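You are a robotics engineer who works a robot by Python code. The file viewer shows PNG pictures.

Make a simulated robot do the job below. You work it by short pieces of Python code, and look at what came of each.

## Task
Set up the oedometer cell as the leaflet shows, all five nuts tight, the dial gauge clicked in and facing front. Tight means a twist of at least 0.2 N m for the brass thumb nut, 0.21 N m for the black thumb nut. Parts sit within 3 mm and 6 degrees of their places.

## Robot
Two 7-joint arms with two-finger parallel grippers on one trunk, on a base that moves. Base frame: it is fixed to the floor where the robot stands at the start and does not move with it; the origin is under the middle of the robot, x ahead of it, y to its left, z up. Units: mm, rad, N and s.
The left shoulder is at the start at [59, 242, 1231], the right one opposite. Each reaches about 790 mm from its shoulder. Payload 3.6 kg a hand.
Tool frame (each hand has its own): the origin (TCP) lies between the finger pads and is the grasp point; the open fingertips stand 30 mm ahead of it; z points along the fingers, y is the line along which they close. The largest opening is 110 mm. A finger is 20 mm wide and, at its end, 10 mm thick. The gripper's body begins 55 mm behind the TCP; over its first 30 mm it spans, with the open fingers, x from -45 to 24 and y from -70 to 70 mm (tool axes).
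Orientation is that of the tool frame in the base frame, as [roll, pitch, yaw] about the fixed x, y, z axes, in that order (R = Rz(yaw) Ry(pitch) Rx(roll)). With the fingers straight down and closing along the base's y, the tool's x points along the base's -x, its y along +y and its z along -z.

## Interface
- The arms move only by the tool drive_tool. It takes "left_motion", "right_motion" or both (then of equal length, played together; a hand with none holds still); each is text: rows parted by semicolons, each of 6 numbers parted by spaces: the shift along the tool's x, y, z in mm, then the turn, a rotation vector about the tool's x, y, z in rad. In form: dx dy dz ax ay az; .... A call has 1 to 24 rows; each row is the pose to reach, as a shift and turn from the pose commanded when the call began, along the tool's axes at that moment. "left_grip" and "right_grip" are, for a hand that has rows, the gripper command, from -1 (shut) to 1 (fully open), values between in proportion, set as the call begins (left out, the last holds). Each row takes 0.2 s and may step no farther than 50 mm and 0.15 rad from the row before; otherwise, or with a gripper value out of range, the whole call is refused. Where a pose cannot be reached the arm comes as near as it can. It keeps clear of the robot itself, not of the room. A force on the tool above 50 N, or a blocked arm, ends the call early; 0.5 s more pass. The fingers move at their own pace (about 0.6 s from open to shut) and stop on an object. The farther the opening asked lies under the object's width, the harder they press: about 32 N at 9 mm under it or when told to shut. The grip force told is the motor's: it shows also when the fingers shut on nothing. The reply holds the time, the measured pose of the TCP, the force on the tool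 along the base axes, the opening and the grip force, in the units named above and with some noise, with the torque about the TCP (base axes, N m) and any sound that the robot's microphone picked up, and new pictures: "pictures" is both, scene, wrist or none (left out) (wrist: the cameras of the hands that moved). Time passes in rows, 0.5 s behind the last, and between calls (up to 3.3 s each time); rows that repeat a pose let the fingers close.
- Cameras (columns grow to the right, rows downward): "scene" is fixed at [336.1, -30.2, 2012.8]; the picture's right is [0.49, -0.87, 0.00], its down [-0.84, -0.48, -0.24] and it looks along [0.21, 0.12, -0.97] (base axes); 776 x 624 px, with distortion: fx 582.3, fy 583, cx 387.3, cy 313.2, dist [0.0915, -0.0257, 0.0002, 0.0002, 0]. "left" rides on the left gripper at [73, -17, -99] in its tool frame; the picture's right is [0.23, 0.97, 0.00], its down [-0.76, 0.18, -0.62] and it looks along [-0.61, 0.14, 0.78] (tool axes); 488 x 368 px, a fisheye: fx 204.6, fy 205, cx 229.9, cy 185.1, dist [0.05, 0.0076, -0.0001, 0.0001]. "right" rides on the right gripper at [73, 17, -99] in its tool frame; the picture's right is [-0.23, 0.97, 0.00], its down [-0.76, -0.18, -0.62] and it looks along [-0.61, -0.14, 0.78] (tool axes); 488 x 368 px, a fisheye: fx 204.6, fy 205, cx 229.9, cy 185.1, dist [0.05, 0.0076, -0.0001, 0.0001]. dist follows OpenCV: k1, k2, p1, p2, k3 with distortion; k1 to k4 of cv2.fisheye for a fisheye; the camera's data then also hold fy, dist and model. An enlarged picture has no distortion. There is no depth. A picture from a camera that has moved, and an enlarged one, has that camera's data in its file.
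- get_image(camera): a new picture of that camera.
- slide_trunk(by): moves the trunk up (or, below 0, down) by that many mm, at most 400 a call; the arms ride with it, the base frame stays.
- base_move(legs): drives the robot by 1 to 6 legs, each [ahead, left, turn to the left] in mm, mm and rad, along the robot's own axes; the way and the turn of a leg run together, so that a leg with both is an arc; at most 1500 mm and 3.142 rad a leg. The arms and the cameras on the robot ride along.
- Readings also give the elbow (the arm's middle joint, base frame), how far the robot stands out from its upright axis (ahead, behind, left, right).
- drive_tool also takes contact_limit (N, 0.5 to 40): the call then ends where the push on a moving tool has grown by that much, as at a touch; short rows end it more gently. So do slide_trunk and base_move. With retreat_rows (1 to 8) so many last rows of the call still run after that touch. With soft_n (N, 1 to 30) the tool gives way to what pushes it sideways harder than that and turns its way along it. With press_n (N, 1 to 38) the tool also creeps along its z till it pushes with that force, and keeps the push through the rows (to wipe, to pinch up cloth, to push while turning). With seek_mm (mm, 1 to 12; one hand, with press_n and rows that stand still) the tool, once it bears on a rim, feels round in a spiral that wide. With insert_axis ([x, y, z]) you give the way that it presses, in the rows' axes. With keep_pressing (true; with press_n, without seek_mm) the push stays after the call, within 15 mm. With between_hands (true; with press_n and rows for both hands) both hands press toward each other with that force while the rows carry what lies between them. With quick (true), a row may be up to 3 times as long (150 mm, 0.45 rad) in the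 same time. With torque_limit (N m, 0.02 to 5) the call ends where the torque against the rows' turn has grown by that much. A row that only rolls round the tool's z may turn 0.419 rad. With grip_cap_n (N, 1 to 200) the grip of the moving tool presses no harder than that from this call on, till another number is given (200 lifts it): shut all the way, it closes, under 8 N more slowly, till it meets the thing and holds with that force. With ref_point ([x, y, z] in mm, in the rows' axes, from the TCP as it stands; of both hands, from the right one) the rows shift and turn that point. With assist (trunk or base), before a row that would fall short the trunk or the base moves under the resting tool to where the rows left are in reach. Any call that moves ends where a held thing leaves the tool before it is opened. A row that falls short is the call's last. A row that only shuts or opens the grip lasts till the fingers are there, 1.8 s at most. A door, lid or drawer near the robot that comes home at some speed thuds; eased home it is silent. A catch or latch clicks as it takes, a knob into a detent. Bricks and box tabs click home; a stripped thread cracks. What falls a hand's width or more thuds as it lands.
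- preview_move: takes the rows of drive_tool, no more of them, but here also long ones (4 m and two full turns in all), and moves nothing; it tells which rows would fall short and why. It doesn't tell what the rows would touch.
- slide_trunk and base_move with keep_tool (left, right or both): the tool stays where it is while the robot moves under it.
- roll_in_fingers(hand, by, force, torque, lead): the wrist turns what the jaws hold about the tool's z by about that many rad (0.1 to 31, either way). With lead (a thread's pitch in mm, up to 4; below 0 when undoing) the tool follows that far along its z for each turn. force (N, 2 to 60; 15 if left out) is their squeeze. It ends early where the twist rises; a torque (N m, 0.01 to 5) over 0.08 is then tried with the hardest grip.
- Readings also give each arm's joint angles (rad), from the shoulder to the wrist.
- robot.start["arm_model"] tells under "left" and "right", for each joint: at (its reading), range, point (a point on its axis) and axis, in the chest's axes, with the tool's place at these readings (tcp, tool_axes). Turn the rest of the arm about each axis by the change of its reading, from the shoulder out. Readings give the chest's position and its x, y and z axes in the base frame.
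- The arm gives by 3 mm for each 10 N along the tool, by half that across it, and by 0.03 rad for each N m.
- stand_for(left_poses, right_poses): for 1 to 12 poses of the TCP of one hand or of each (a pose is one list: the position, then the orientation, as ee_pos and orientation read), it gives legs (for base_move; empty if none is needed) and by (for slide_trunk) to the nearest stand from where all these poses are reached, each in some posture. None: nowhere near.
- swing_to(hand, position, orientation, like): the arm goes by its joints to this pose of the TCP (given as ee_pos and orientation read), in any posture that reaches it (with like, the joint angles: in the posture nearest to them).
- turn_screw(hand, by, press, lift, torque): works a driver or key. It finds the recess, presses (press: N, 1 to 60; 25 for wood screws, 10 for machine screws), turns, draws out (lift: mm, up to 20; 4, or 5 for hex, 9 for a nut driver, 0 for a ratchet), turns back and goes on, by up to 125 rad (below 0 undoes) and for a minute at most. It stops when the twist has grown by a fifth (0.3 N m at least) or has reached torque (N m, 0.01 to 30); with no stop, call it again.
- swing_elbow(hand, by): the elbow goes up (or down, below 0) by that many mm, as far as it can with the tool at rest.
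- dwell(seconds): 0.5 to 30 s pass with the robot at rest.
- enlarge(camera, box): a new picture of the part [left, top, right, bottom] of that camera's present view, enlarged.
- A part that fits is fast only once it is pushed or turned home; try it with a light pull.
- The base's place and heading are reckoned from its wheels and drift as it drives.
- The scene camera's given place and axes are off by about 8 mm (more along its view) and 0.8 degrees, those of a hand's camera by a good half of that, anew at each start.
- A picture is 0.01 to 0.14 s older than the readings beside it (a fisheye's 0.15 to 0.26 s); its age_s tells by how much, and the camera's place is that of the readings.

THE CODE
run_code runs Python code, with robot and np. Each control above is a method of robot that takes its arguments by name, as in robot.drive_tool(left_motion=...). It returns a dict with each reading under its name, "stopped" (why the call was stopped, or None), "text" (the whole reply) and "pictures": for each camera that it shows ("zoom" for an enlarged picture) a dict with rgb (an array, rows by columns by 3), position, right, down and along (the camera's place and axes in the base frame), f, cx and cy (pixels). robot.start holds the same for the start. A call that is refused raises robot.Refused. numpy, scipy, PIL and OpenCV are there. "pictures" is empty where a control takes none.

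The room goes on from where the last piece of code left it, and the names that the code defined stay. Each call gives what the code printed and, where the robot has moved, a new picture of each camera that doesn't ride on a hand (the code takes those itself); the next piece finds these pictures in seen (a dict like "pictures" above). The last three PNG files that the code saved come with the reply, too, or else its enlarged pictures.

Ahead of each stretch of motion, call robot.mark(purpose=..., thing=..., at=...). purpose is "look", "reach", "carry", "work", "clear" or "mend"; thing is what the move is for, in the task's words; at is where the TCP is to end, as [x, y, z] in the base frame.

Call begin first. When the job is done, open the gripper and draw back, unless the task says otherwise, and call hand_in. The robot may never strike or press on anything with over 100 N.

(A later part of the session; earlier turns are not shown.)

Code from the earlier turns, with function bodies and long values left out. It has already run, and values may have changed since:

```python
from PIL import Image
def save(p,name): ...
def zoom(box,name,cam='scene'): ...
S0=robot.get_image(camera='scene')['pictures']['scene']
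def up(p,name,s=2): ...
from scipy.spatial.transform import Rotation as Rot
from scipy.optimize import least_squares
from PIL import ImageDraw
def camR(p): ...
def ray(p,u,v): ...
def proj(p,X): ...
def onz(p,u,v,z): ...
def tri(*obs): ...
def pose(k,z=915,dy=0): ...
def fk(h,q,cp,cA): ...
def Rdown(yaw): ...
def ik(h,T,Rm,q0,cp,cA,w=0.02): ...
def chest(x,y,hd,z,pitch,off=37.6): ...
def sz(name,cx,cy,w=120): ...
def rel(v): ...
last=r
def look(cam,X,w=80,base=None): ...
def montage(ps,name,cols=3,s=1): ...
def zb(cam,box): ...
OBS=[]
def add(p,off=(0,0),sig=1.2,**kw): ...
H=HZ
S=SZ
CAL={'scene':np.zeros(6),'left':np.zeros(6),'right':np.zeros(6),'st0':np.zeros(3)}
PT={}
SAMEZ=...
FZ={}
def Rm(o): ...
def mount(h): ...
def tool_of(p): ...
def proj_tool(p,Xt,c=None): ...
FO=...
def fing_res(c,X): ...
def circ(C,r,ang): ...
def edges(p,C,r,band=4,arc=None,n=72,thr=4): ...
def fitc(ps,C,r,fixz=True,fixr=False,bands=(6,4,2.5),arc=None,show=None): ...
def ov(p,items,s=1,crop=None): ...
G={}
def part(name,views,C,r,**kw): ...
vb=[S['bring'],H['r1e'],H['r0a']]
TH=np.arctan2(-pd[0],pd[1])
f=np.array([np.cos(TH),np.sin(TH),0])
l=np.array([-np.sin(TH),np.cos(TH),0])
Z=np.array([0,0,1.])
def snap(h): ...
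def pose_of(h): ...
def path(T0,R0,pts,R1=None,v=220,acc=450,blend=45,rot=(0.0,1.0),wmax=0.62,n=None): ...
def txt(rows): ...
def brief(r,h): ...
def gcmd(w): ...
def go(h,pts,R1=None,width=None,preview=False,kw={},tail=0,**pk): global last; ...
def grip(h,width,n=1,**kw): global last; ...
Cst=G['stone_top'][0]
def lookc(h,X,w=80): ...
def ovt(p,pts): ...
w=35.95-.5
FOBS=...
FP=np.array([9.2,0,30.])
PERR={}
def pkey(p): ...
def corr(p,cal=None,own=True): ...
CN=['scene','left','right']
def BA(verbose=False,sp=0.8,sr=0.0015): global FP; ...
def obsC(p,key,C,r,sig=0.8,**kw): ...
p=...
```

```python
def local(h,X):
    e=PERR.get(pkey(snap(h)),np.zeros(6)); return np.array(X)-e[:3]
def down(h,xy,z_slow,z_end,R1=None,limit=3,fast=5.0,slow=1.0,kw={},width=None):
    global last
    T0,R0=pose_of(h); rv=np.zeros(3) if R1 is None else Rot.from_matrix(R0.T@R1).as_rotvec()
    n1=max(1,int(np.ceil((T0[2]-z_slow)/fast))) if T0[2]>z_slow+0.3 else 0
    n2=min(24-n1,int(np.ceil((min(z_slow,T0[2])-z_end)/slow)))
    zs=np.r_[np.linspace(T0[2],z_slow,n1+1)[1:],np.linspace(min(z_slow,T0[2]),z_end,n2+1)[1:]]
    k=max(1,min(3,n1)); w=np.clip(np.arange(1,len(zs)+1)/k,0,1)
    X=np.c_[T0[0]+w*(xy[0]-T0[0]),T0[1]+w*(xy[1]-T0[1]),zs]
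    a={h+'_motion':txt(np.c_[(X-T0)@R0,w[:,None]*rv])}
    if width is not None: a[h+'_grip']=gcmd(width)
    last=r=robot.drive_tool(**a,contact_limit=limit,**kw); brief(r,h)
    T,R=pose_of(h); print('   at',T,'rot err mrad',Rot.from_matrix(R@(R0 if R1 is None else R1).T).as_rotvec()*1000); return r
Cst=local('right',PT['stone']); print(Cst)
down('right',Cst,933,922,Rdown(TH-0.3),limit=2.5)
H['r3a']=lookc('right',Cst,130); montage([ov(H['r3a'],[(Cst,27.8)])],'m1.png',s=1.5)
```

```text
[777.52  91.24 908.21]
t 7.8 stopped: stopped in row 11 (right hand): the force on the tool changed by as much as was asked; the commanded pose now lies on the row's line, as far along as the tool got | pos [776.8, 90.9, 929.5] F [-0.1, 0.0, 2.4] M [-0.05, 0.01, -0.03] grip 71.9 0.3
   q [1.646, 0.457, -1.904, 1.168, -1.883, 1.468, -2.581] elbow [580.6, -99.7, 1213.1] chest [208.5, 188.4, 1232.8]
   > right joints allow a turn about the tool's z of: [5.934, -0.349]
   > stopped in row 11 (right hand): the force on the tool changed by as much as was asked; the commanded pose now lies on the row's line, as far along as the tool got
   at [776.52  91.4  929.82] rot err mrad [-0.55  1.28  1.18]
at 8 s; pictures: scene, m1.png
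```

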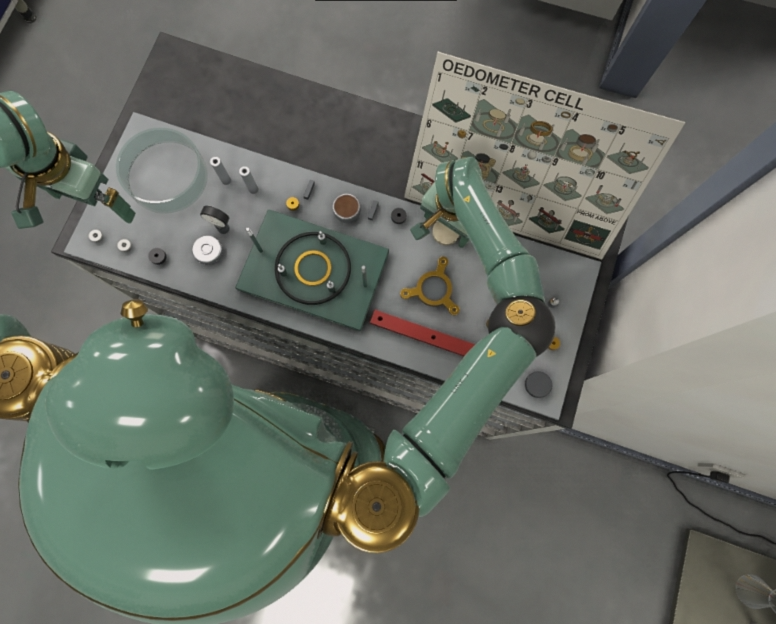

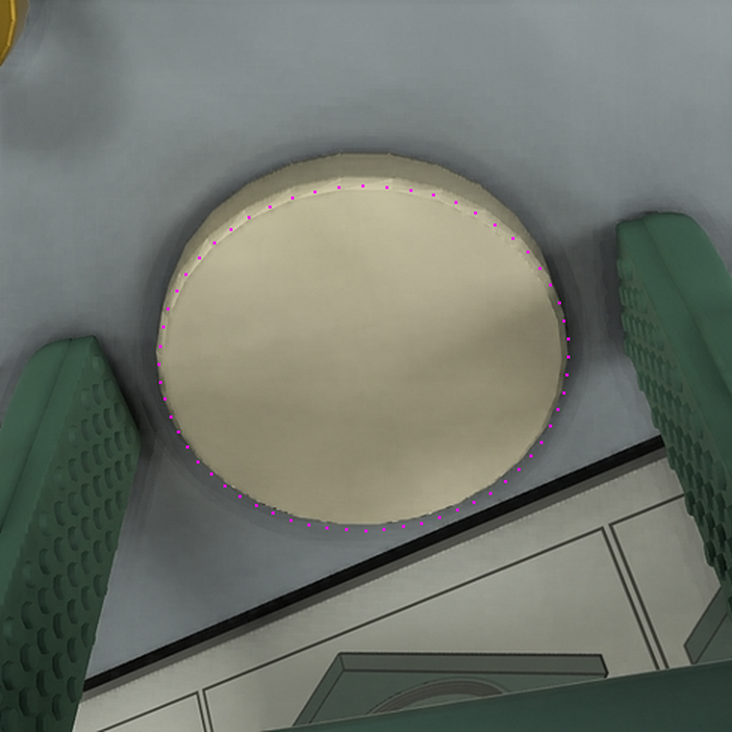

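```python
ZT=899.8
c,rr,e=fitc([H['r3a']],[Cst[0],Cst[1],908.6],27.8,arc=('far',1.7),fixr=True); print(c,rr,e)
OBS.append(dict(p=H['r3a'],k='stone',**dict(zip('uv',proj(corr(H['r3a']),c)[0])),s=1.5))
go('right',[[c[0],c[1],ZT+34.0]],Rdown(TH-0.3),n=2)
grip('right',0,grip_cap_n=18)
H['r4a']=lookc('right',Cst,130); print(fitc([H['r4a']],[c[0],c[1],908.6],27.8,arc=('far',1.7),fixr=True),pose_of('right')[0])
montage([ov(H['r4a'],[(c,27.8)])],'m1.png',s=1.5)
```

```text
[775.57  91.46 908.6 ] 27.8 0.07
t 8.8 stopped: None | pos [775.8, 92.6, 934.0] F [-0.2, -1.0, 0.7] M [-0.04, 0.02, -0.01] grip 71.9 0.0
   q [1.655, 0.463, -1.902, 1.182, -1.883, 1.473, -2.578] elbow [581.1, -102.5, 1214.8] chest [208.7, 188.3, 1232.8]
   > right joints allow a turn about the tool's z of: [5.934, -0.349]
   at [775.67  93.15 934.02] err [0.1  1.7  0.22] rot err mrad [2.79 0.19 2.9 ]
t 10.1 stopped: None | pos [775.9, 92.3, 934.2] F [-0.8, -1.5, 1.8] M [-0.02, 0.04, -0.08] grip 54.2 15.8
   q [1.655, 0.463, -1.904, 1.178, -1.883, 1.477, -2.581] elbow [581.1, -102.5, 1214.8] chest [208.5, 188.4, 1232.8]
   > left_mean force: [0.0, 0.19, 0.08]
   > right_mean force: [0.09, -0.01, 0.44]
   > right joints allow a turn about the tool's z of: [5.934, -0.349]
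(array([775.84,  92.9 , 908.6 ]), 27.8, 0.07) [775.81  92.87 934.35]
at 10 s; pictures: scene, m1.png
```

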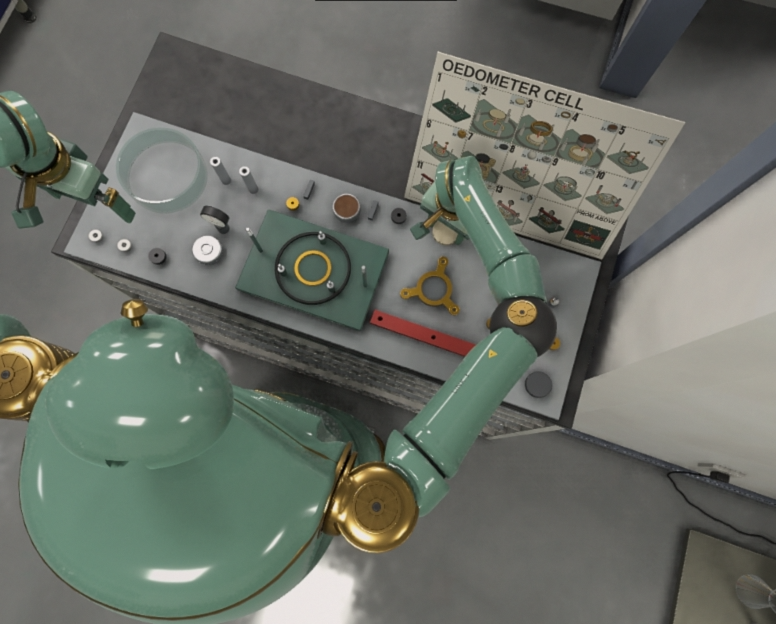

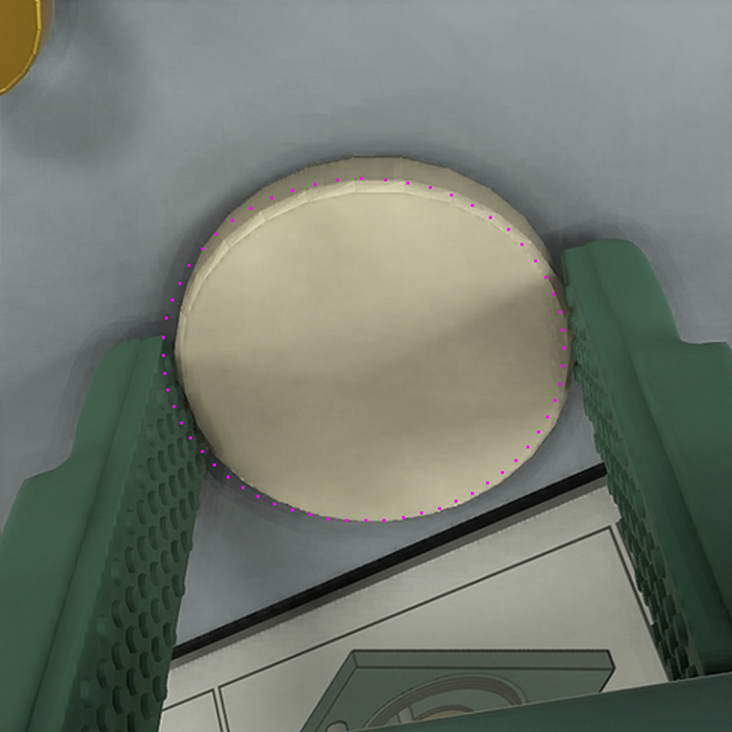

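```python
cell0=np.array([*PT['loc'][:2],0])
def W(fw,lf,z): return cell0+fw*f+lf*l+z*Z
T,_=pose_of('right')
robot.mark(purpose='carry',thing='bottom porous stone',at=W(0,0,954.5).tolist())
go('right',[T+[0,0,95],W(95,-60,1035),W(0,0,1030),W(0,0,980)],Rdown(TH),blend=[50,60,30])
p=snap('right'); up(p,'w.png')
H['r5a']=lookc('right',PT['loc'],140); H['r5b']=lookc('right',PT['tFL'],60); H['r5c']=lookc('right',PT['tFR'],60)
it=[(PT['loc'],35.9),(PT['tFL'],2.5),(PT['tFR'],2.5),(PT['tB'],2.5)]
montage([ov(H['r5'+k],it) for k in 'abc'],'m1.png')
```

```text
t 12.9 stopped: None | pos [571.3, 281.8, 977.7] F [0.6, 1.1, 0.3] M [0.0, 0.02, 0.0] grip 54.2 15.6
   q [1.745, 0.126, -1.84, 1.672, -1.991, 1.552, -2.072] elbow [584.7, 1.9, 1241.4] chest [208.5, 188.6, 1232.4]
   > right joints allow a turn about the tool's z of: [5.585, -0.873]
   at [572.36 282.58 979.05] err [ 1.57  0.48 -0.95] rot err mrad [ 3.29 -3.46 -3.33]
at 13 s; pictures: scene, w.png, m1.png
```

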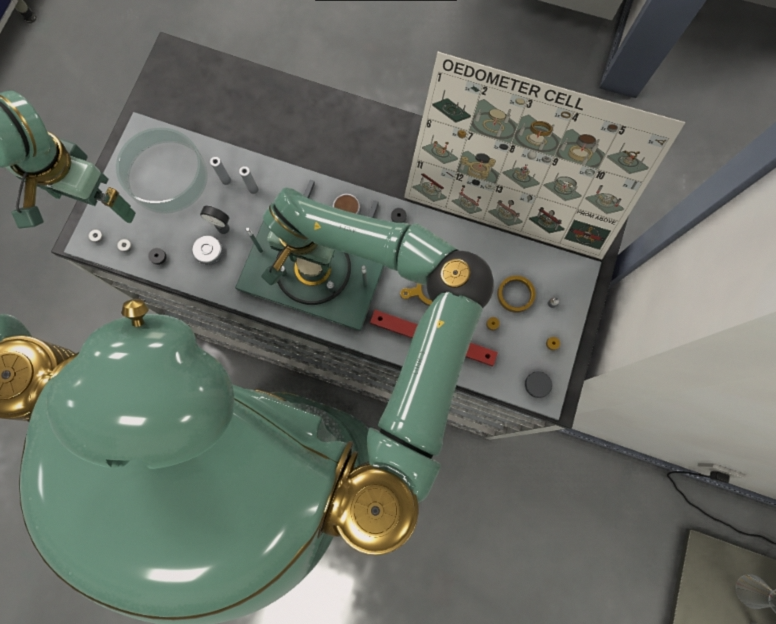

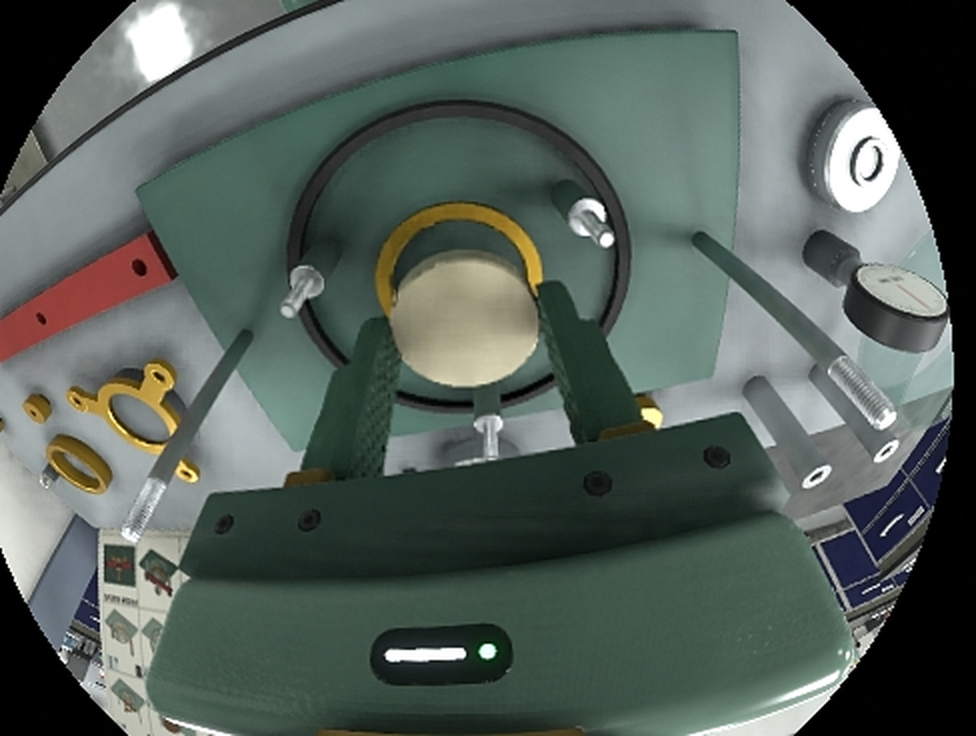

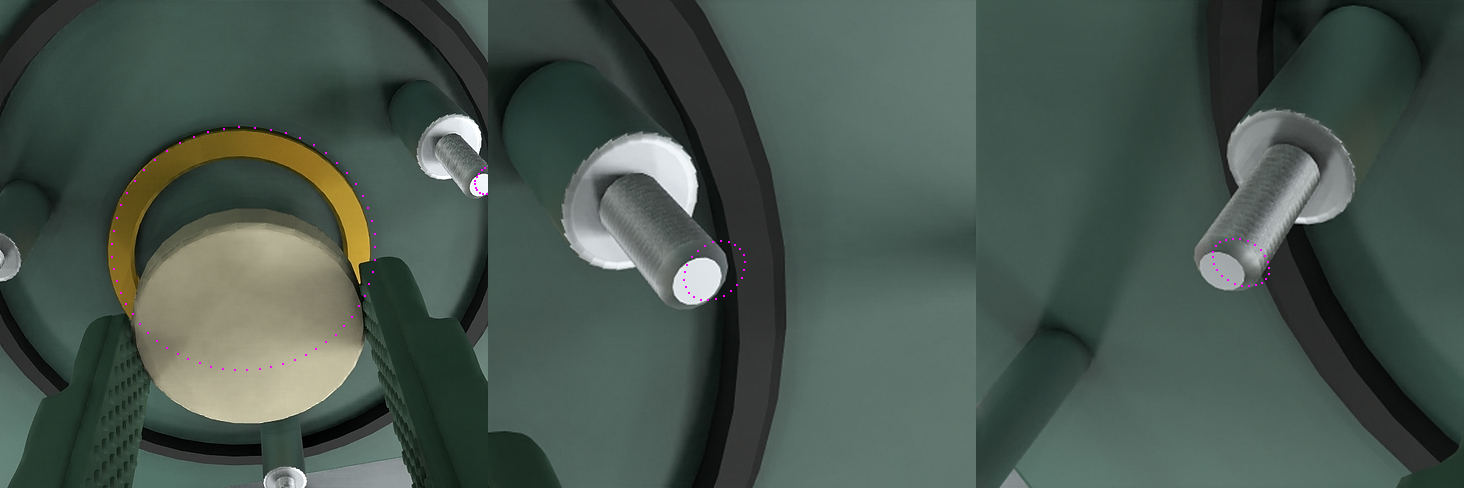

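```python
H['r5d']=lookc('right',PT['tB'],50); H['r5e']=lookc('right',PT['pL'],40); H['r5f']=lookc('right',PT['pR'],40)
T,R=pose_of('right'); H['r5g']=lookc('right',T+[0,0,-26],100)
it=[(PT['tB'],2.0),(PT['pL'],3),(PT['pR'],3)]
cs=fitc([H['r5g']],T+[0,0,-25.75],27.8,arc=('far',1.5),fixr=True); print('stone in hand',R.T@(cs[0]-T),cs)
montage([ov(H['r5'+k],it) for k in 'def']+[ov(H['r5g'],[cs[:2]])],'m1.png',cols=2)
```

```text
stone in hand [-0.26 -0.05 25.75] (array([572.72, 282.67, 953.3 ]), 27.8, 0.06)
at 13 s; pictures: m1.png
```

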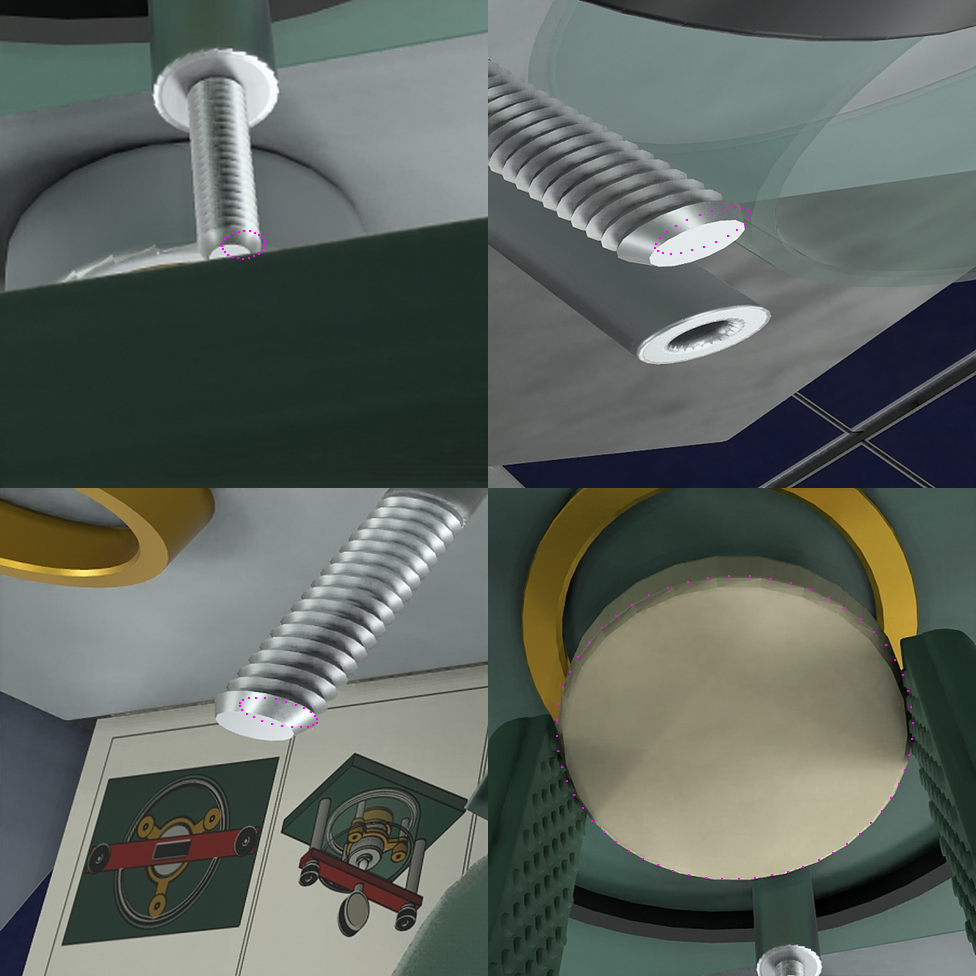

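```python
add(H['r5b'],(488,0),sig=2,tFL=(698,281));add(H['r5c'],(976,0),sig=2,tFR=(1222,270));add(H['r5d'],sig=3,tB=(231,252))
add(H['r5e'],(488,0),sig=3,pL=(697,244),sp2=(705,335));add(H['r5f'],(0,488),sig=3,pR=(255,724))
obsC(H['r5a'],'loc',PT['loc']+[0,-1.3,0],35.9,sig=1.5,arc=('near',1.5),fixr=True)
BA(True)
```

```text
loc [571.35 280.56 921.09] 35.9 0.06
rms px 22.587280295186222 n 103 fingers 0.39592814308963403 [ 9.5   0.6  30.11]
scene [-8.26 -1.83 -9.53] [ -8.83   1.46 -11.95] sd [2.57 2.86 1.85] [2.54 2.14 1.42]
left [-4.91 -0.4  -2.71] [-6.09  2.79 -2.43] sd [0.36 0.64 1.2 ] [2.87 1.97 1.46]
right [-2.44 -3.05 -4.06] [3.91 2.13 5.48] sd [0.31 0.56 1.29] [2.14 1.76 1.33]
  pose left [ 261.  321. 1262.] [ 0.12 -0.08  0.58] [ 0.33 -0.66 -0.02]
  pose left [ 368.  546. 1262.] [ 0.35 -0.74 -0.12] [-0.2   0.17 -0.64]
  pose right [ 381.  -53. 1310.] [-0.07  0.13  0.24] [ 0.55 -0.56  0.2 ]
  pose right [ 497.  285. 1078.] [-0.34  0.77 -0.8 ] [-0.17  0.04 -1.06]
  pose right [ 556.  202. 1310.] [-0.42 -1.71 -0.17] [-0.22  1.25 -0.14]
  pose right [ 705.  116. 1029.] [0.76 0.44 0.36] [ 0.15 -0.39  0.17]
  pose right [ 710.  117. 1061.] [-0.33  0.65 -0.17] [0.01 0.09 0.89]
  out cap scene [ 336.1  -30.2 2012.8] [0.43 4.25]
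  out sp2 right [ 496.8  284.7 1077.8] [-321.95   36.87]
ball [ 750.57 -162.07  916.7 ] sd [1.07 0.95 1.61]
bar1 [550.43 115.43 910.74] sd [0.79 0.58 1.71]
bar2 [570.67   7.31 910.75] sd [0.91 0.69 1.72]
bn1 [437.57 561.4  914.1 ] sd [0.91 0.81 1.52]
bn2 [755.77 191.58 914.12] sd [0.92 0.55 1.51]
bring [730.3  -91.33 914.73] sd [1.01 0.8  1.63]
cBL [630.06 424.68 917.83] sd [0.92 0.74 1.58]
cBR [681.39 172.26 917.82] sd [0.88 0.58 1.57]
cFL [459.66 390.57 917.82] sd [0.85 0.78 1.58]
cap [498.07 485.67 916.01] sd [0.9  0.69 1.58]
hB [713.66  65.06 917.1 ] sd [0.88 0.59 1.5 ]
hL [618.3   97.06 917.14] sd [0.82 0.58 1.5 ]
hR [637.79  -1.37 917.18] sd [0.86 0.67 1.5 ]
loc [570.45 281.33 921.32] sd [0.78 0.52 1.44]
nutA [652.91 -79.55 915.95] sd [0.92 0.77 1.54]
nutB [ 676.51 -197.36  915.96] sd [1.04 0.97 1.55]
nutC [667.9  390.94 915.95] sd [0.94 0.73 1.55]
pL [ 549.11  389.47 1031.94] sd [0.8  0.56 1.33]
pR [ 592.03  173.57 1031.94] sd [0.77 0.53 1.33]
sp1 [645.89 541.95 977.68] sd [1.01 0.68 1.55]
sp2 [657.41 483.63 977.66] sd [0.99 0.83 1.56]
stone [776.98  91.87 908.24] sd [1.   0.59 1.61]
tB [627.26 292.7  969.02] sd [0.81 0.52 1.37]
tFL [532.33 325.14 969.05] sd [0.76 0.55 1.37]
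tFR [552.03 226.42 969.05] sd [0.76 0.54 1.37]
w1 [411.95 688.89 909.19] sd [1.03 1.14 1.75]
w2 [423.79 629.97 909.19] sd [0.97 1.01 1.74]
at 13 s; pictures: none, as the robot has not moved
```

```python
for o in OBS:
    if o['k']=='sp2' and o['p'] is H['r5e']: o['k']='sp1'
BA()
CR=local('right',PT['loc']); print(CR)
down('right',CR-0.26*f,960,950,Rdown(TH),limit=3,fast=4)
T,R=pose_of('right'); H['r6a']=lookc('right',T+[0,0,-26],120)
cs=fitc([H['r6a']],T+[0,0,-25.75],27.8,arc=('far',1.5),fixr=True); print('stone',cs); cl=fitc([H['r6a']],CR,35.9,arc=('near',1.2),fixr=True); print('ring',cl)
montage([ov(H['r6a'],[cs[:2],cl[:2]])],'m1.png',s=1.5)
```

```text
rms px 0.6010733840755244 n 103 fingers 0.40326824715339604 [ 9.5   0.61 30.11]
scene [-9.35 -1.96 -9.81] [ -8.95   2.35 -11.5 ] sd [2.52 2.82 1.85] [2.5  2.1  1.42]
left [-4.91 -0.5  -2.72] [-6.78  2.74 -2.28] sd [0.36 0.63 1.2 ] [2.81 1.97 1.44]
right [-2.47 -3.05 -4.12] [3.91 2.31 5.24] sd [0.3  0.56 1.29] [2.13 1.73 1.33]
  pose left [ 261.  321. 1262.] [ 0.1  -0.05  0.47] [ 0.27 -0.56  0.05]
  pose left [ 368.  546. 1262.] [ 0.42 -0.81 -0.17] [-0.1   0.1  -0.84]
  pose right [ 381.  -53. 1310.] [-0.05  0.1   0.29] [ 0.53 -0.63  0.09]
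  pose right [ 497.  285. 1078.] [-0.4   0.79 -0.7 ] [-0.14  0.16  0.12]
  pose right [ 556.  202. 1310.] [-0.43 -1.54 -0.15] [-0.35  1.17 -0.76]
  pose right [ 705.  116. 1029.] [0.77 0.41 0.36] [ 0.14 -0.4   0.16]
  pose right [ 710.  117. 1061.] [-0.31  0.65 -0.17] [0.06 0.06 0.6 ]
  out cap scene [ 336.1  -30.2 2012.8] [0.4  4.23]
[570.87 280.61 922.06]
t 16.1 stopped: stopped in row 13 (right hand): the force on the tool changed by as much as was asked; the commanded pose now lies on the row's line, as far along as the tool got | pos [569.8, 279.3, 953.9] F [0.9, 0.3, 0.4] M [0.05, -0.01, 0.01] grip 54.2 15.6
   q [1.705, 0.119, -1.871, 1.66, -2.018, 1.518, -2.054] elbow [582.8, 5.4, 1228.3] chest [208.7, 188.4, 1232.4]
   > right joints allow a turn about the tool's z of: [5.411, -0.873]
   > stopped in row 13 (right hand): the force on the tool changed by as much as was asked; the commanded pose now lies on the row's line, as far along as the tool got
   at [570.24 280.16 953.89] rot err mrad [-5.2  -2.29 -3.06]
stone (array([570.6 , 279.97, 928.14]), 27.8, 0.05)
ring (array([570.34, 280.23, 922.06]), 35.9, 0.12)
at 16 s; pictures: scene, m1.png
```

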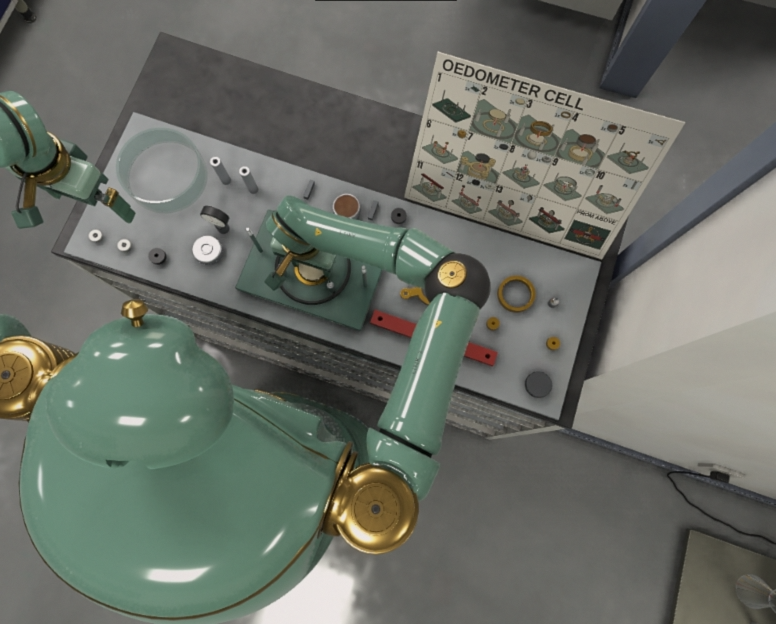

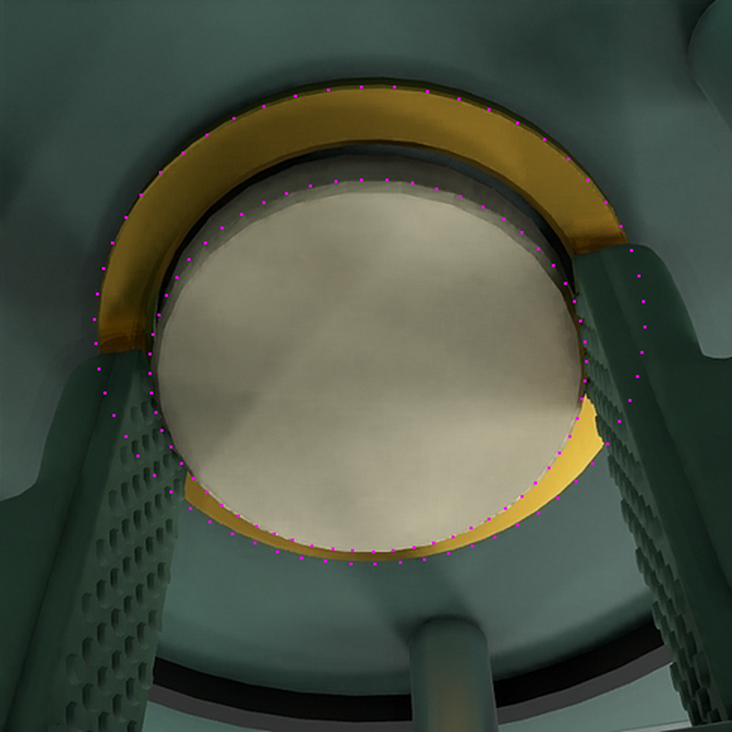

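```python
def go(h,pts,R1=None,width=None,preview=False,kw={},tail=0,lead=0,**pk):
    global last
    T0,R0=pose_of(h); rows=path(T0,R0,pts,R1,**pk)
    if tail: rows=np.vstack([rows]+[rows[-1:]]*tail)
    if lead: rows=np.vstack([np.zeros((lead,6)),rows])
    a={h+'_motion':txt(rows)}
    if preview:
        print(len(rows),'rows',robot.preview_move(**a)['text']); return rows
    if width is not None: a[h+'_grip']=gcmd(width)
    last=r=robot.drive_tool(**a,**kw); brief(r,h)
    T,R=pose_of(h); print('  ',len(rows),'rows; at',T,'err',T-np.array(pts[-1]),'rot err mrad',Rot.from_matrix(R@(R0 if R1 is None else R1).T).as_rotvec()*1000)
    return r
Cb=PT['bring']; T,_=pose_of('right')
pts=[[T[0]+4,T[1],1085],[Cb[0]-10,Cb[1]+15,1070],[Cb[0],Cb[1],965]]
go('right',pts,Rdown(TH-0.6),preview=True,blend=[55,80],rot=(0.25,0.9))
robot.mark(purpose='clear',thing='bottom porous stone',at=[float(T[0]),float(T[1]),1085])
grip('right',88)
robot.mark(purpose='reach',thing='brass ring',at=[float(Cb[0]),float(Cb[1]),934])
go('right',pts,Rdown(TH-0.6),blend=[55,80],rot=(0.25,0.9))
H['r7a']=lookc('right',Cb,130); H['r7b']=lookc('right',PT['ball'],50); H['r7c']=lookc('right',PT['nutA'],50)
cb=fitc([H['r7a']],Cb,36.05,arc=('far',1.7),fixr=True,bands=(12,6,3)); print(cb)
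sc=lookc('scene',PT['loc'],100)
montage([ov(H['r7a'],[cb[:2]]),ov(H['r7b'],[(PT['ball'],7)]),ov(H['r7c'],[(PT['nutA'],3)])],'m1.png'); save(sc,'m2.png')
```

```text
16 rows every row is in reach
t 17.1 stopped: None | pos [569.7, 279.3, 954.0] F [0.4, -0.8, 0.2] M [0.01, 0.01, -0.02] grip 88.0 0.0
   q [1.705, 0.119, -1.871, 1.66, -2.018, 1.518, -2.054] elbow [582.8, 5.4, 1228.3] chest [208.7, 188.4, 1232.4]
   > left_mean force: [-0.05, 0.14, -0.13]
   > right_mean force: [-0.05, -0.23, 0.4]
   > right joints allow a turn about the tool's z of: [5.411, -0.873]
t 20.9 stopped: None | pos [729.9, -91.9, 964.1] F [-0.3, -0.1, -0.3] M [0.0, -0.03, 0.01] grip 88.0 0.0
   q [1.808, 1.002, -1.995, 1.574, -1.932, 1.491, -2.44] elbow [508.5, -252.7, 1243.8] chest [208.7, 188.3, 1232.4]
   > right joints allow a turn about the tool's z of: [5.585, -0.524]
   16 rows; at [729.98 -91.13 965.52] err [-0.29  0.31  0.52] rot err mrad [-0.19  3.05  3.01]
(array([730.34, -92.21, 914.68]), 36.05, 0.0)
at 21 s; pictures: scene, m1.png, m2.png
```

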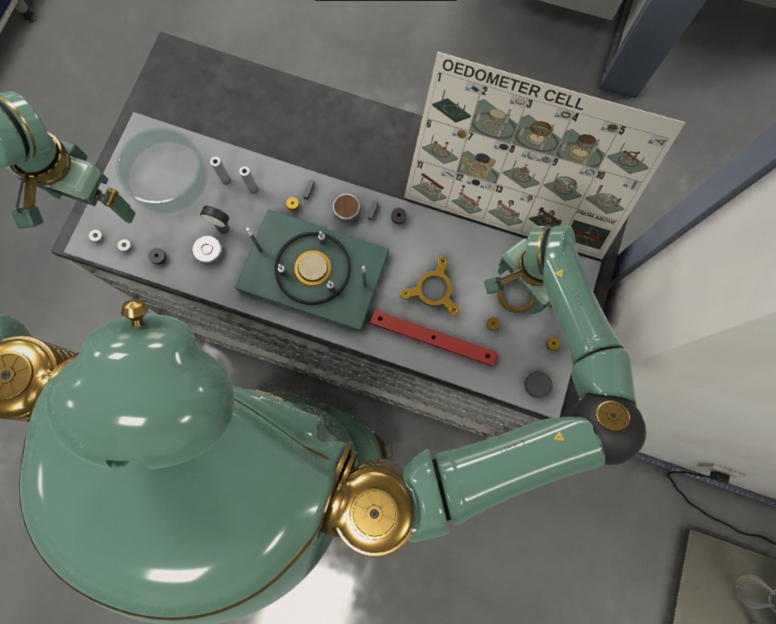

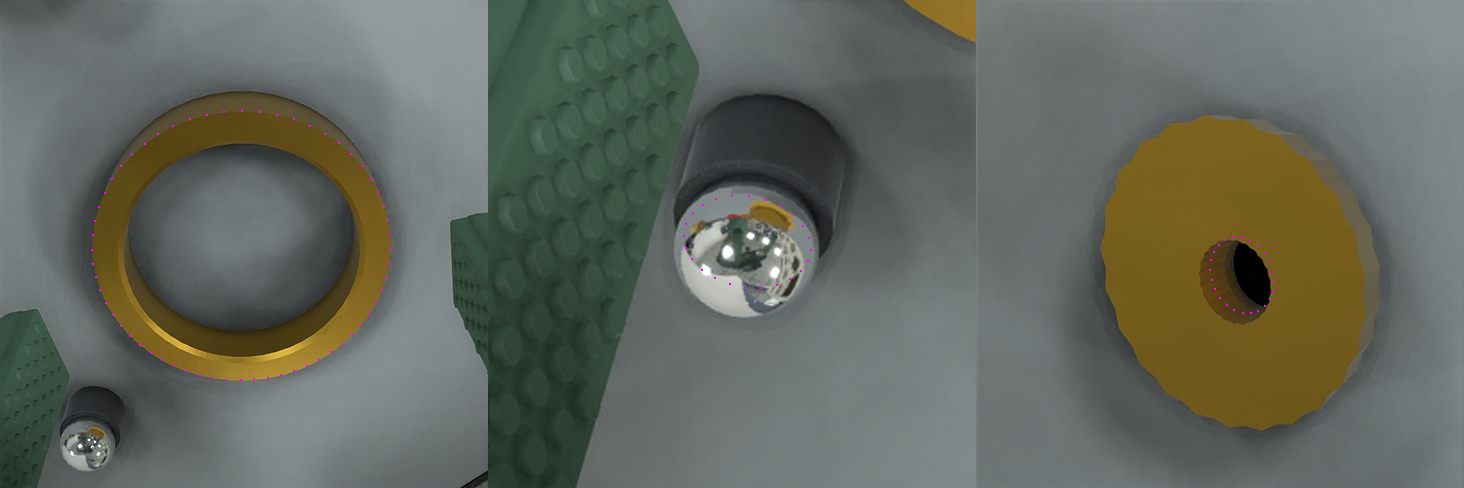

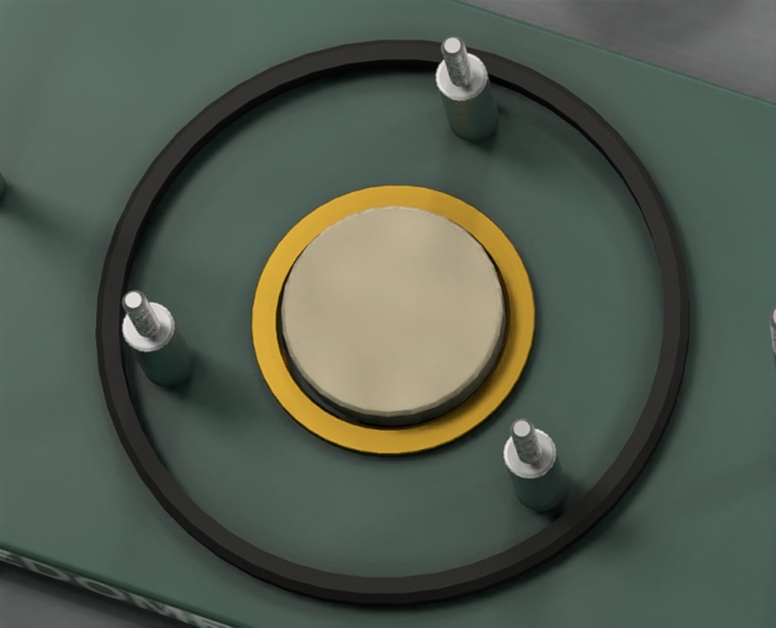

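```python
def addc(p,key,c,sig=1.5): 
    u,v=proj(corr(p),c)[0]; OBS.append(dict(p=p,k=key,u=u,v=v,s=sig))
addc(H['r7a'],'bring',cb[0]); add(H['r7b'],(488,0),sig=3,ball=(747,251)); add(H['r7c'],(976,0),sig=2.5,nutA=(1235,282))
print('white cabinet foot',[rel(onz(corr(S0),u,v,0)) for u,v in((580,428),(776,497),(620,280))])
go('right',[[cb[0][0],cb[0][1],ZT+34.0]],Rdown(TH-0.6),v=60,acc=150)
grip('right',0,grip_cap_n=18)
T,R=pose_of('right'); H['r8a']=lookc('right',T+[0,0,-19],150)
cs=fitc([H['r8a']],[T[0],T[1],914.8],36.05,arc=('far',1.2),fixr=True,bands=(10,5,3)); print('ring in hand',R.T@(cs[0]-T),cs)
montage([ov(H['r8a'],[cs[:2]])],'m1.png',s=1.5); gz=T[2]
```

```text
white cabinet foot [array([   5.48, -846.38,    0.  ]), array([    1.52, -1479.22,     0.  ]), array([ 557.32, -851.79,    0.  ])]
t 22.6 stopped: None | pos [730.7, -92.3, 933.1] F [-0.1, -0.4, 0.2] M [-0.01, 0.02, 0.01] grip 88.0 0.1
   q [1.731, 0.983, -1.991, 1.539, -1.93, 1.415, -2.419] elbow [512.1, -247.1, 1228.6] chest [208.8, 188.3, 1232.4]
   > right joints allow a turn about the tool's z of: [5.585, -0.524]
   4 rows; at [730.38 -92.68 933.31] err [ 0.03 -0.47 -0.49] rot err mrad [0.84 2.6  2.01]
t 23.7 stopped: None | pos [730.3, -92.8, 933.4] F [0.1, 0.5, 1.6] M [-0.08, 0.07, -0.01] grip 71.5 15.7
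   q [1.731, 0.99, -1.988, 1.546, -1.934, 1.408, -2.414] elbow [512.3, -249.4, 1226.7] chest [208.6, 188.3, 1232.4]
   > left_mean force: [0.11, -0.29, 0.06]
   > right_mean force: [0.09, 0.13, 0.09]
   > right joints allow a turn about the tool's z of: [5.585, -0.524]
ring in hand [ 0.6   0.02 19.86] (array([728.79, -92.33, 914.8 ]), 36.05, 0.0)
at 24 s; pictures: scene, m1.png
```

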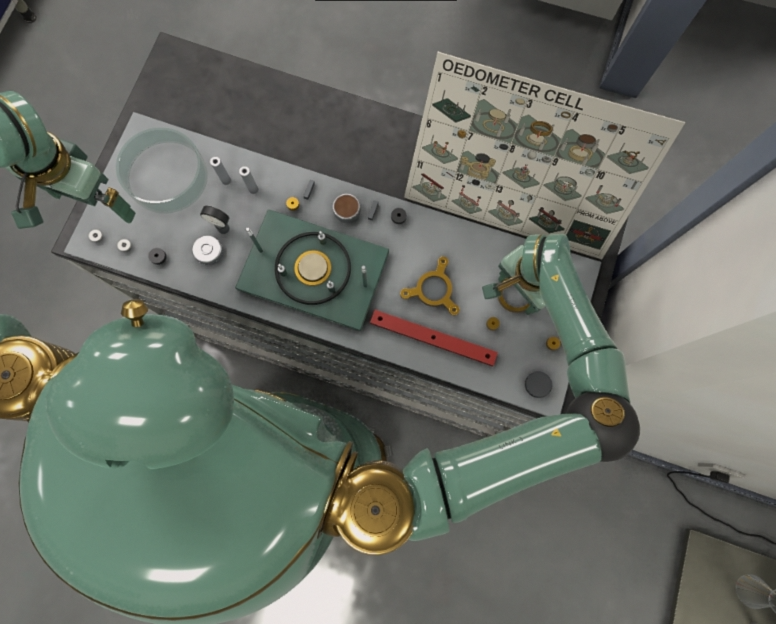

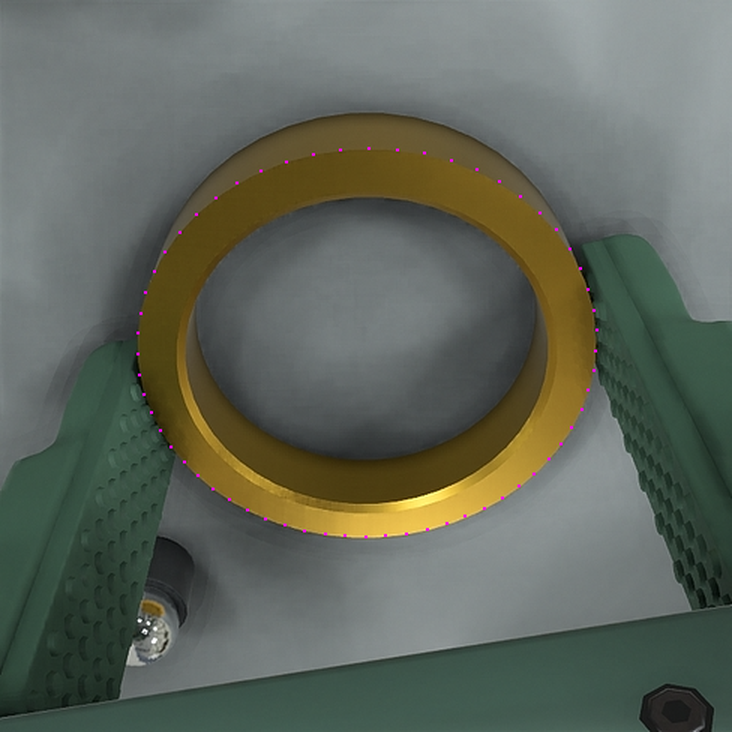

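```python
def inhand(h,p,Ct,r,fixz=True,**kw):
    T,R=tool_of(p); c,rr,e=fitc([p],T+R@np.array(Ct,float),r,fixz=fixz,**kw); ct=R.T@(c-T); print('  in hand',ct,'r',round(rr,2),e); return ct,c,rr
for p in (H['r7a'],H['r8a']):
    print(fitc([p],[729.5,-92.3,914.8],36.0,fixz=False,fixr=True,bands=(4,3,2)),fitc([p],[729.5,-92.3,914.8],36.0,bands=(4,3,2)),tool_of(p)[0])
T,_=pose_of('right')
robot.mark(purpose='carry',thing='brass ring',at=W(0,0,958).tolist())
go('right',[T+[0,0,130],W(25,-60,1090),W(0,0,1075),[CR[0],CR[1],982]],Rdown(TH),blend=[90,30,40],rot=(0.15,0.8))
T,R=pose_of('right'); H['r9a']=lookc('right',T+[0,0,-30],160); H['r9b']=lookc('right',PT['tFL'],60); H['r9c']=lookc('right',PT['tFR'],60)
ct,c,rr=inhand('right',H['r9a'],[0.6,0,19.86],36.0,fixr=True,bands=(5,3,2))
cl=fitc([H['r9a']],CR,35.9,arc=('near',1.0),fixr=True,bands=(8,4,2)); print('seat',cl)
tips={k:fitc([H[n]],local('right',PT[k])+[0.4,-0.8,0.7],2.0,bands=(20,12,6,3)) for k,n in(('tFL','r9b'),('tFR','r9c'))}; print(tips)
montage([ov(H['r9a'],[(c,rr),cl[:2]]),ov(H['r9b'],[tips['tFL'][:2]]),ov(H['r9c'],[tips['tFR'][:2]])],'m1.png')
```

```text
(array([730.24, -92.13, 914.9 ]), 36.0, 0.01) (array([730.29, -92.16, 914.8 ]), 36.02461762763703, 0.01) [729.98 -91.13 965.52]
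(array([728.75, -92.44, 914.81]), 36.0, 0.05) (array([728.76, -92.44, 914.8 ]), 36.00431519459771, 0.05) [729.23 -92.64 934.66]
t 27.3 stopped: None | pos [575.0, 282.4, 980.1] F [-0.4, -0.2, -1.4] M [-0.02, 0.02, -0.05] grip 71.5 15.8
   q [1.758, 0.124, -1.847, 1.66, -1.969, 1.555, -2.089] elbow [584.1, -1.6, 1247.6] chest [208.9, 188.4, 1232.4]
   > right joints allow a turn about the tool's z of: [5.585, -0.873]
   16 rows; at [574.98 281.16 980.38] err [ 4.11  0.54 -1.62] rot err mrad [-5.28  4.42 -2.96]
  in hand [ 0.65 -0.19 19.86] r 36.0 0.1
seat (array([570.26, 279.91, 922.06]), 35.9, 0.06)
{'tFL': (array([531.85, 323.03, 969.79]), 1.948742625637545, 0.0), 'tFR': (array([551.41, 226.07, 969.8 ]), 1.9451307565924327, 0.0)}
at 27 s; pictures: scene, m1.png
```

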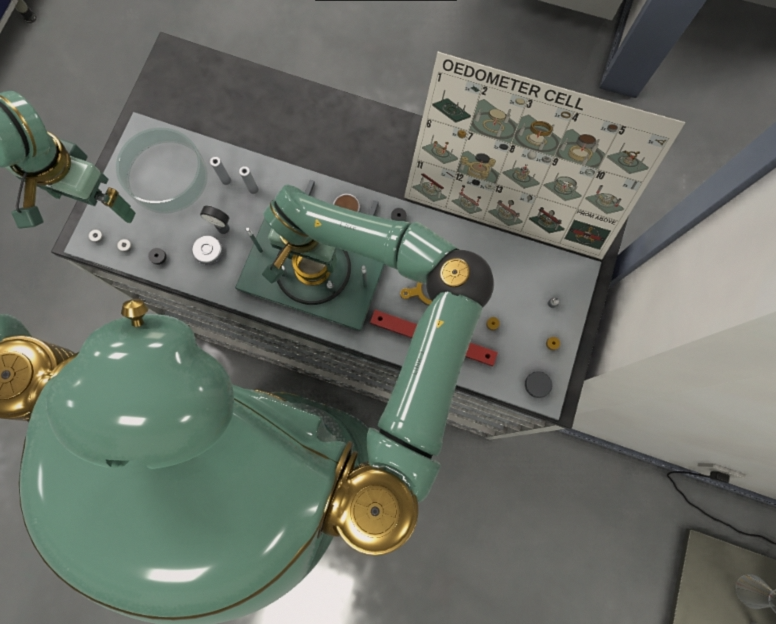

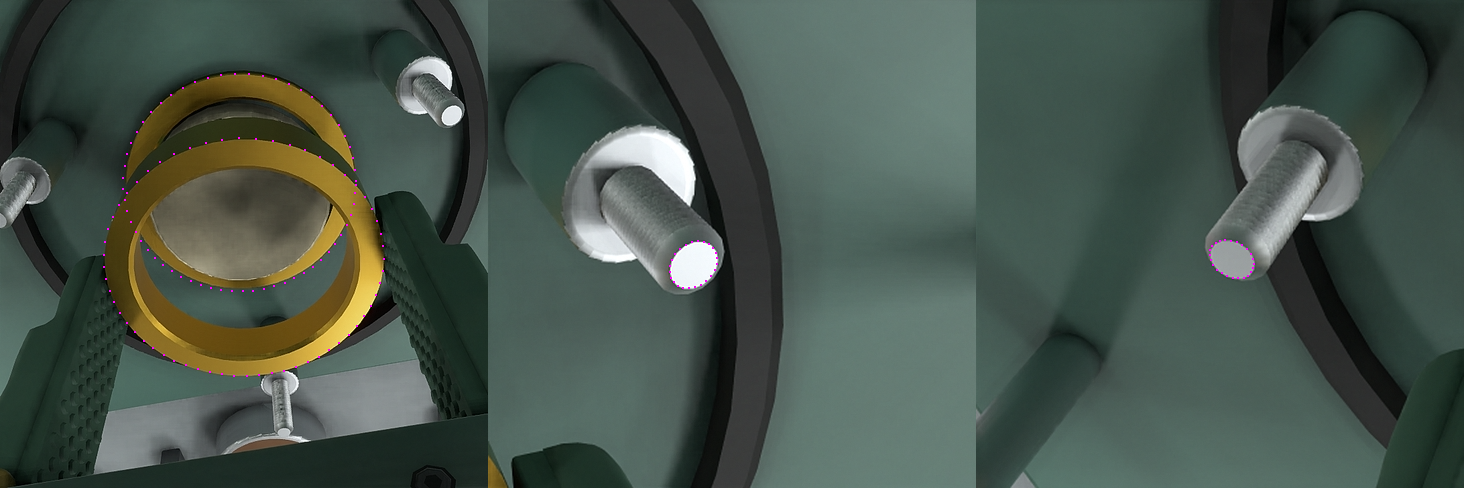

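```python
def locate(obs,sp=1.0,sr=0.0015,keep=True):
    p0=obs[0][0]; k0=pkey(p0); PERR.pop(k0,None)
    def res(x):
        PERR[k0]=x; out=[(proj(corr(p),PT[k] if isinstance(k,str) else k)[0]-uv)/p['f']*np.linalg.norm((PT[k] if isinstance(k,str) else k)-p['position'])/0.1 for p,k,uv in obs]
        return np.r_[np.concatenate(out),x[:3]/sp,x[3:]/sr]
    s=least_squares(res,np.zeros(6),x_scale=[1,1,1,.001,.001,.001]); PERR[k0]=s.x
    print('  locate',s.x[:3],s.x[3:]*1000,'res mm',s.fun[:-6]*0.1)
    if keep:
        for p,k,uv in obs:
            if isinstance(k,str): OBS.append(dict(p=p,k=k,u=uv[0],v=uv[1],s=max(1,p['f']/700)))
def ob(p,k,r,bands=(20,12,6,3),**kw):
    c,rr,e=fitc([p],PT[k],r,bands=bands,**kw); print('  ob',k,c-PT[k],round(rr,2),e); return (p,k,proj(corr(p),c)[0])
def true_pose(h):
    p=snap(h); T,R=tool_of(p); e=PERR.get(pkey(p),np.zeros(6)); dR=Rot.from_rotvec(e[3:]).as_matrix(); c=np.array(p['position'])
    return c+e[:3]+dR@(T-c),dR@R
def local(h,X):
    return np.array(X,float)+pose_of(h)[0]-true_pose(h)[0]
H['r9d']=lookc('right',PT['tB'],50)
o=[(H['r9b'],'tFL',proj(corr(H['r9b']),tips['tFL'][0])[0]),(H['r9c'],'tFR',proj(corr(H['r9c']),tips['tFR'][0])[0]),(H['r9a'],'loc',proj(corr(H['r9a']),cl[0])[0])]
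locate(o)
# commanded-pose tracking for long moves
CMD={h:[*pose_of(h),1] for h in('left','right')}
def track(h,rows,r):
    T,R,n=CMD[h]; Tm,Rm_=pose_of(h)
    if r['stopped'] is None and rows is not None:
        T=T+R@rows[-1][:3]; R=R@Rot.from_rotvec(rows[-1][3:]).as_matrix(); n=min(n+1,5); T=T+(Tm-T)/n
    elif rows is not None:
        Pw=np.vstack([T,T+rows[:,:3]@R.T]); D=np.vstack([np.linspace(Pw[i],Pw[i+1],20) for i in range(len(rows))]); j=np.linalg.norm(D-Tm,axis=1).argmin()
        R=R@Rot.from_rotvec(rows[j//20][3:]).as_matrix(); n=min(n+1,5); T=D[j]+(Tm-D[j])/n
    else: T,R,n=Tm,Rm_,1
    R=Rot.from_rotvec(Rot.from_matrix(Rm_@R.T).as_rotvec()/n).as_matrix()@R
    CMD[h]=[T,R,n]
def go(h,pts,R1=None,width=None,preview=False,kw={},tail=0,lead=0,base=None,**pk):
    global last
    T0,R0=pose_of(h)
    if base=='cmd' or (base is None and np.linalg.norm(np.array(pts[-1])-T0)>60): T0,R0=CMD[h][:2]
    rows=path(T0,R0,pts,R1,**pk)
    if tail: rows=np.vstack([rows]+[rows[-1:]]*tail)
    if lead: rows=np.vstack([np.zeros((lead,6)),rows])
    a={h+'_motion':txt(rows)}
    if preview:
        print(len(rows),'rows',robot.preview_move(**a)['text']); return rows
    if width is not None: a[h+'_grip']=gcmd(width)
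    last=r=robot.drive_tool(**a,**kw); brief(r,h); track(h,rows,r)
    T,R=pose_of(h); print('  ',len(rows),'rows; at',T,'err',T-np.array(pts[-1]),'rot err mrad',Rot.from_matrix(R@(R0 if R1 is None else R1).T).as_rotvec()*1000,'meas-cmd',T-CMD[h][0])
    return r
def down(h,xy,z_slow,z_end,R1=None,limit=3,fast=5.0,slow=1.0,kw={},width=None):
    global last
    T0,R0=pose_of(h); rv=np.zeros(3) if R1 is None else Rot.from_matrix(CMD[h][1].T@R1).as_rotvec()
    n1=max(1,int(np.ceil((T0[2]-z_slow)/fast))) if T0[2]>z_slow+0.3 else 0
    n2=min(24-n1,int(np.ceil((min(z_slow,T0[2])-z_end)/slow)))
    zs=np.r_[np.linspace(T0[2],z_slow,n1+1)[1:],np.linspace(min(z_slow,T0[2]),z_end,n2+1)[1:]]
    k=max(1,min(3,n1)); w=np.clip(np.arange(1,len(zs)+1)/k,0,1)
    X=np.c_[T0[0]+w*(xy[0]-T0[0]),T0[1]+w*(xy[1]-T0[1]),zs]
    rows=np.c_[(X-T0)@CMD[h][1],w[:,None]*rv]; a={h+'_motion':txt(rows)}
    if width is not None: a[h+'_grip']=gcmd(width)
    last=r=robot.drive_tool(**a,contact_limit=limit,**kw); brief(r,h); track(h,rows,r)
    T,R=pose_of(h); print('   at',T,'xy err',T[:2]-np.array(xy)[:2],'rot err mrad',Rot.from_matrix(R@(R0 if R1 is None else R1).T).as_rotvec()*1000); return r
def brief(r,h):
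    print('t',r['t'],'stopped:',(r['stopped'] or '')[:110],'| pos',r[h+'_ee_pos'],'F',r[h+'_force'],'M',r[h+'_wrist_torque'],'grip',r[h+'_grip_width'],r[h+'_finger_force'])
    print('   q',r[h+'_joint angles'],'elbow',r[h+'_elbow'],'chest',r['chest position'])
    known=('t:','left_','right_','trunk travel','robot x','stands out','chest ','stopped in row','left joints allow','right joints allow')
    for ln in r['text'].split('\n'):
        if not ln.startswith(known) or ln.startswith(h+'_mean') or (ln.startswith('stopped in') and 'as much as was asked' not in ln): print('   >',ln)
CR=local('right',PT['loc']); tg=CR-Rdown(TH)@np.array([ct[0],ct[1],0]); print(CR,tg)
down('right',tg,967,954,Rdown(TH),limit=3,fast=4,slow=1.2)
T,R=pose_of('right'); H['r10a']=lookc('right',T+[0,0,-26],150)
ct2,c,rr=inhand('right',H['r10a'],ct,36.0,fixr=True,bands=(5,3,2))
montage([ov(H['r10a'],[(c,rr)])],'m1.png',s=1.5)
```

```text
locate [-0.1   1.36  1.35] [ 0.8   2.3  -0.38] res mm [ 0.01  0.12 -0.05  0.06  0.05 -0.19]
[570.8  279.99 920.18] [571.4  280.3  920.18]
t 30.9 stopped: stopped in row 15 (right hand): the force on the tool changed by as much as was asked; the commanded pose now  | pos [569.5, 279.9, 956.6] F [0.4, -0.4, -0.6] M [-0.03, 0.03, -0.01] grip 71.5 16.1
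   q [1.712, 0.124, -1.869, 1.665, -2.007, 1.508, -2.049] elbow [581.8, 1.2, 1233.3] chest [208.7, 188.4, 1232.3]
   at [569.1  280.86 957.11] xy err [-2.29  0.56] rot err mrad [ 5.74  1.1  -5.44]
  in hand [ 0.59 -0.06 19.86] r 36.0 0.07
at 31 s; pictures: scene, m1.png
```

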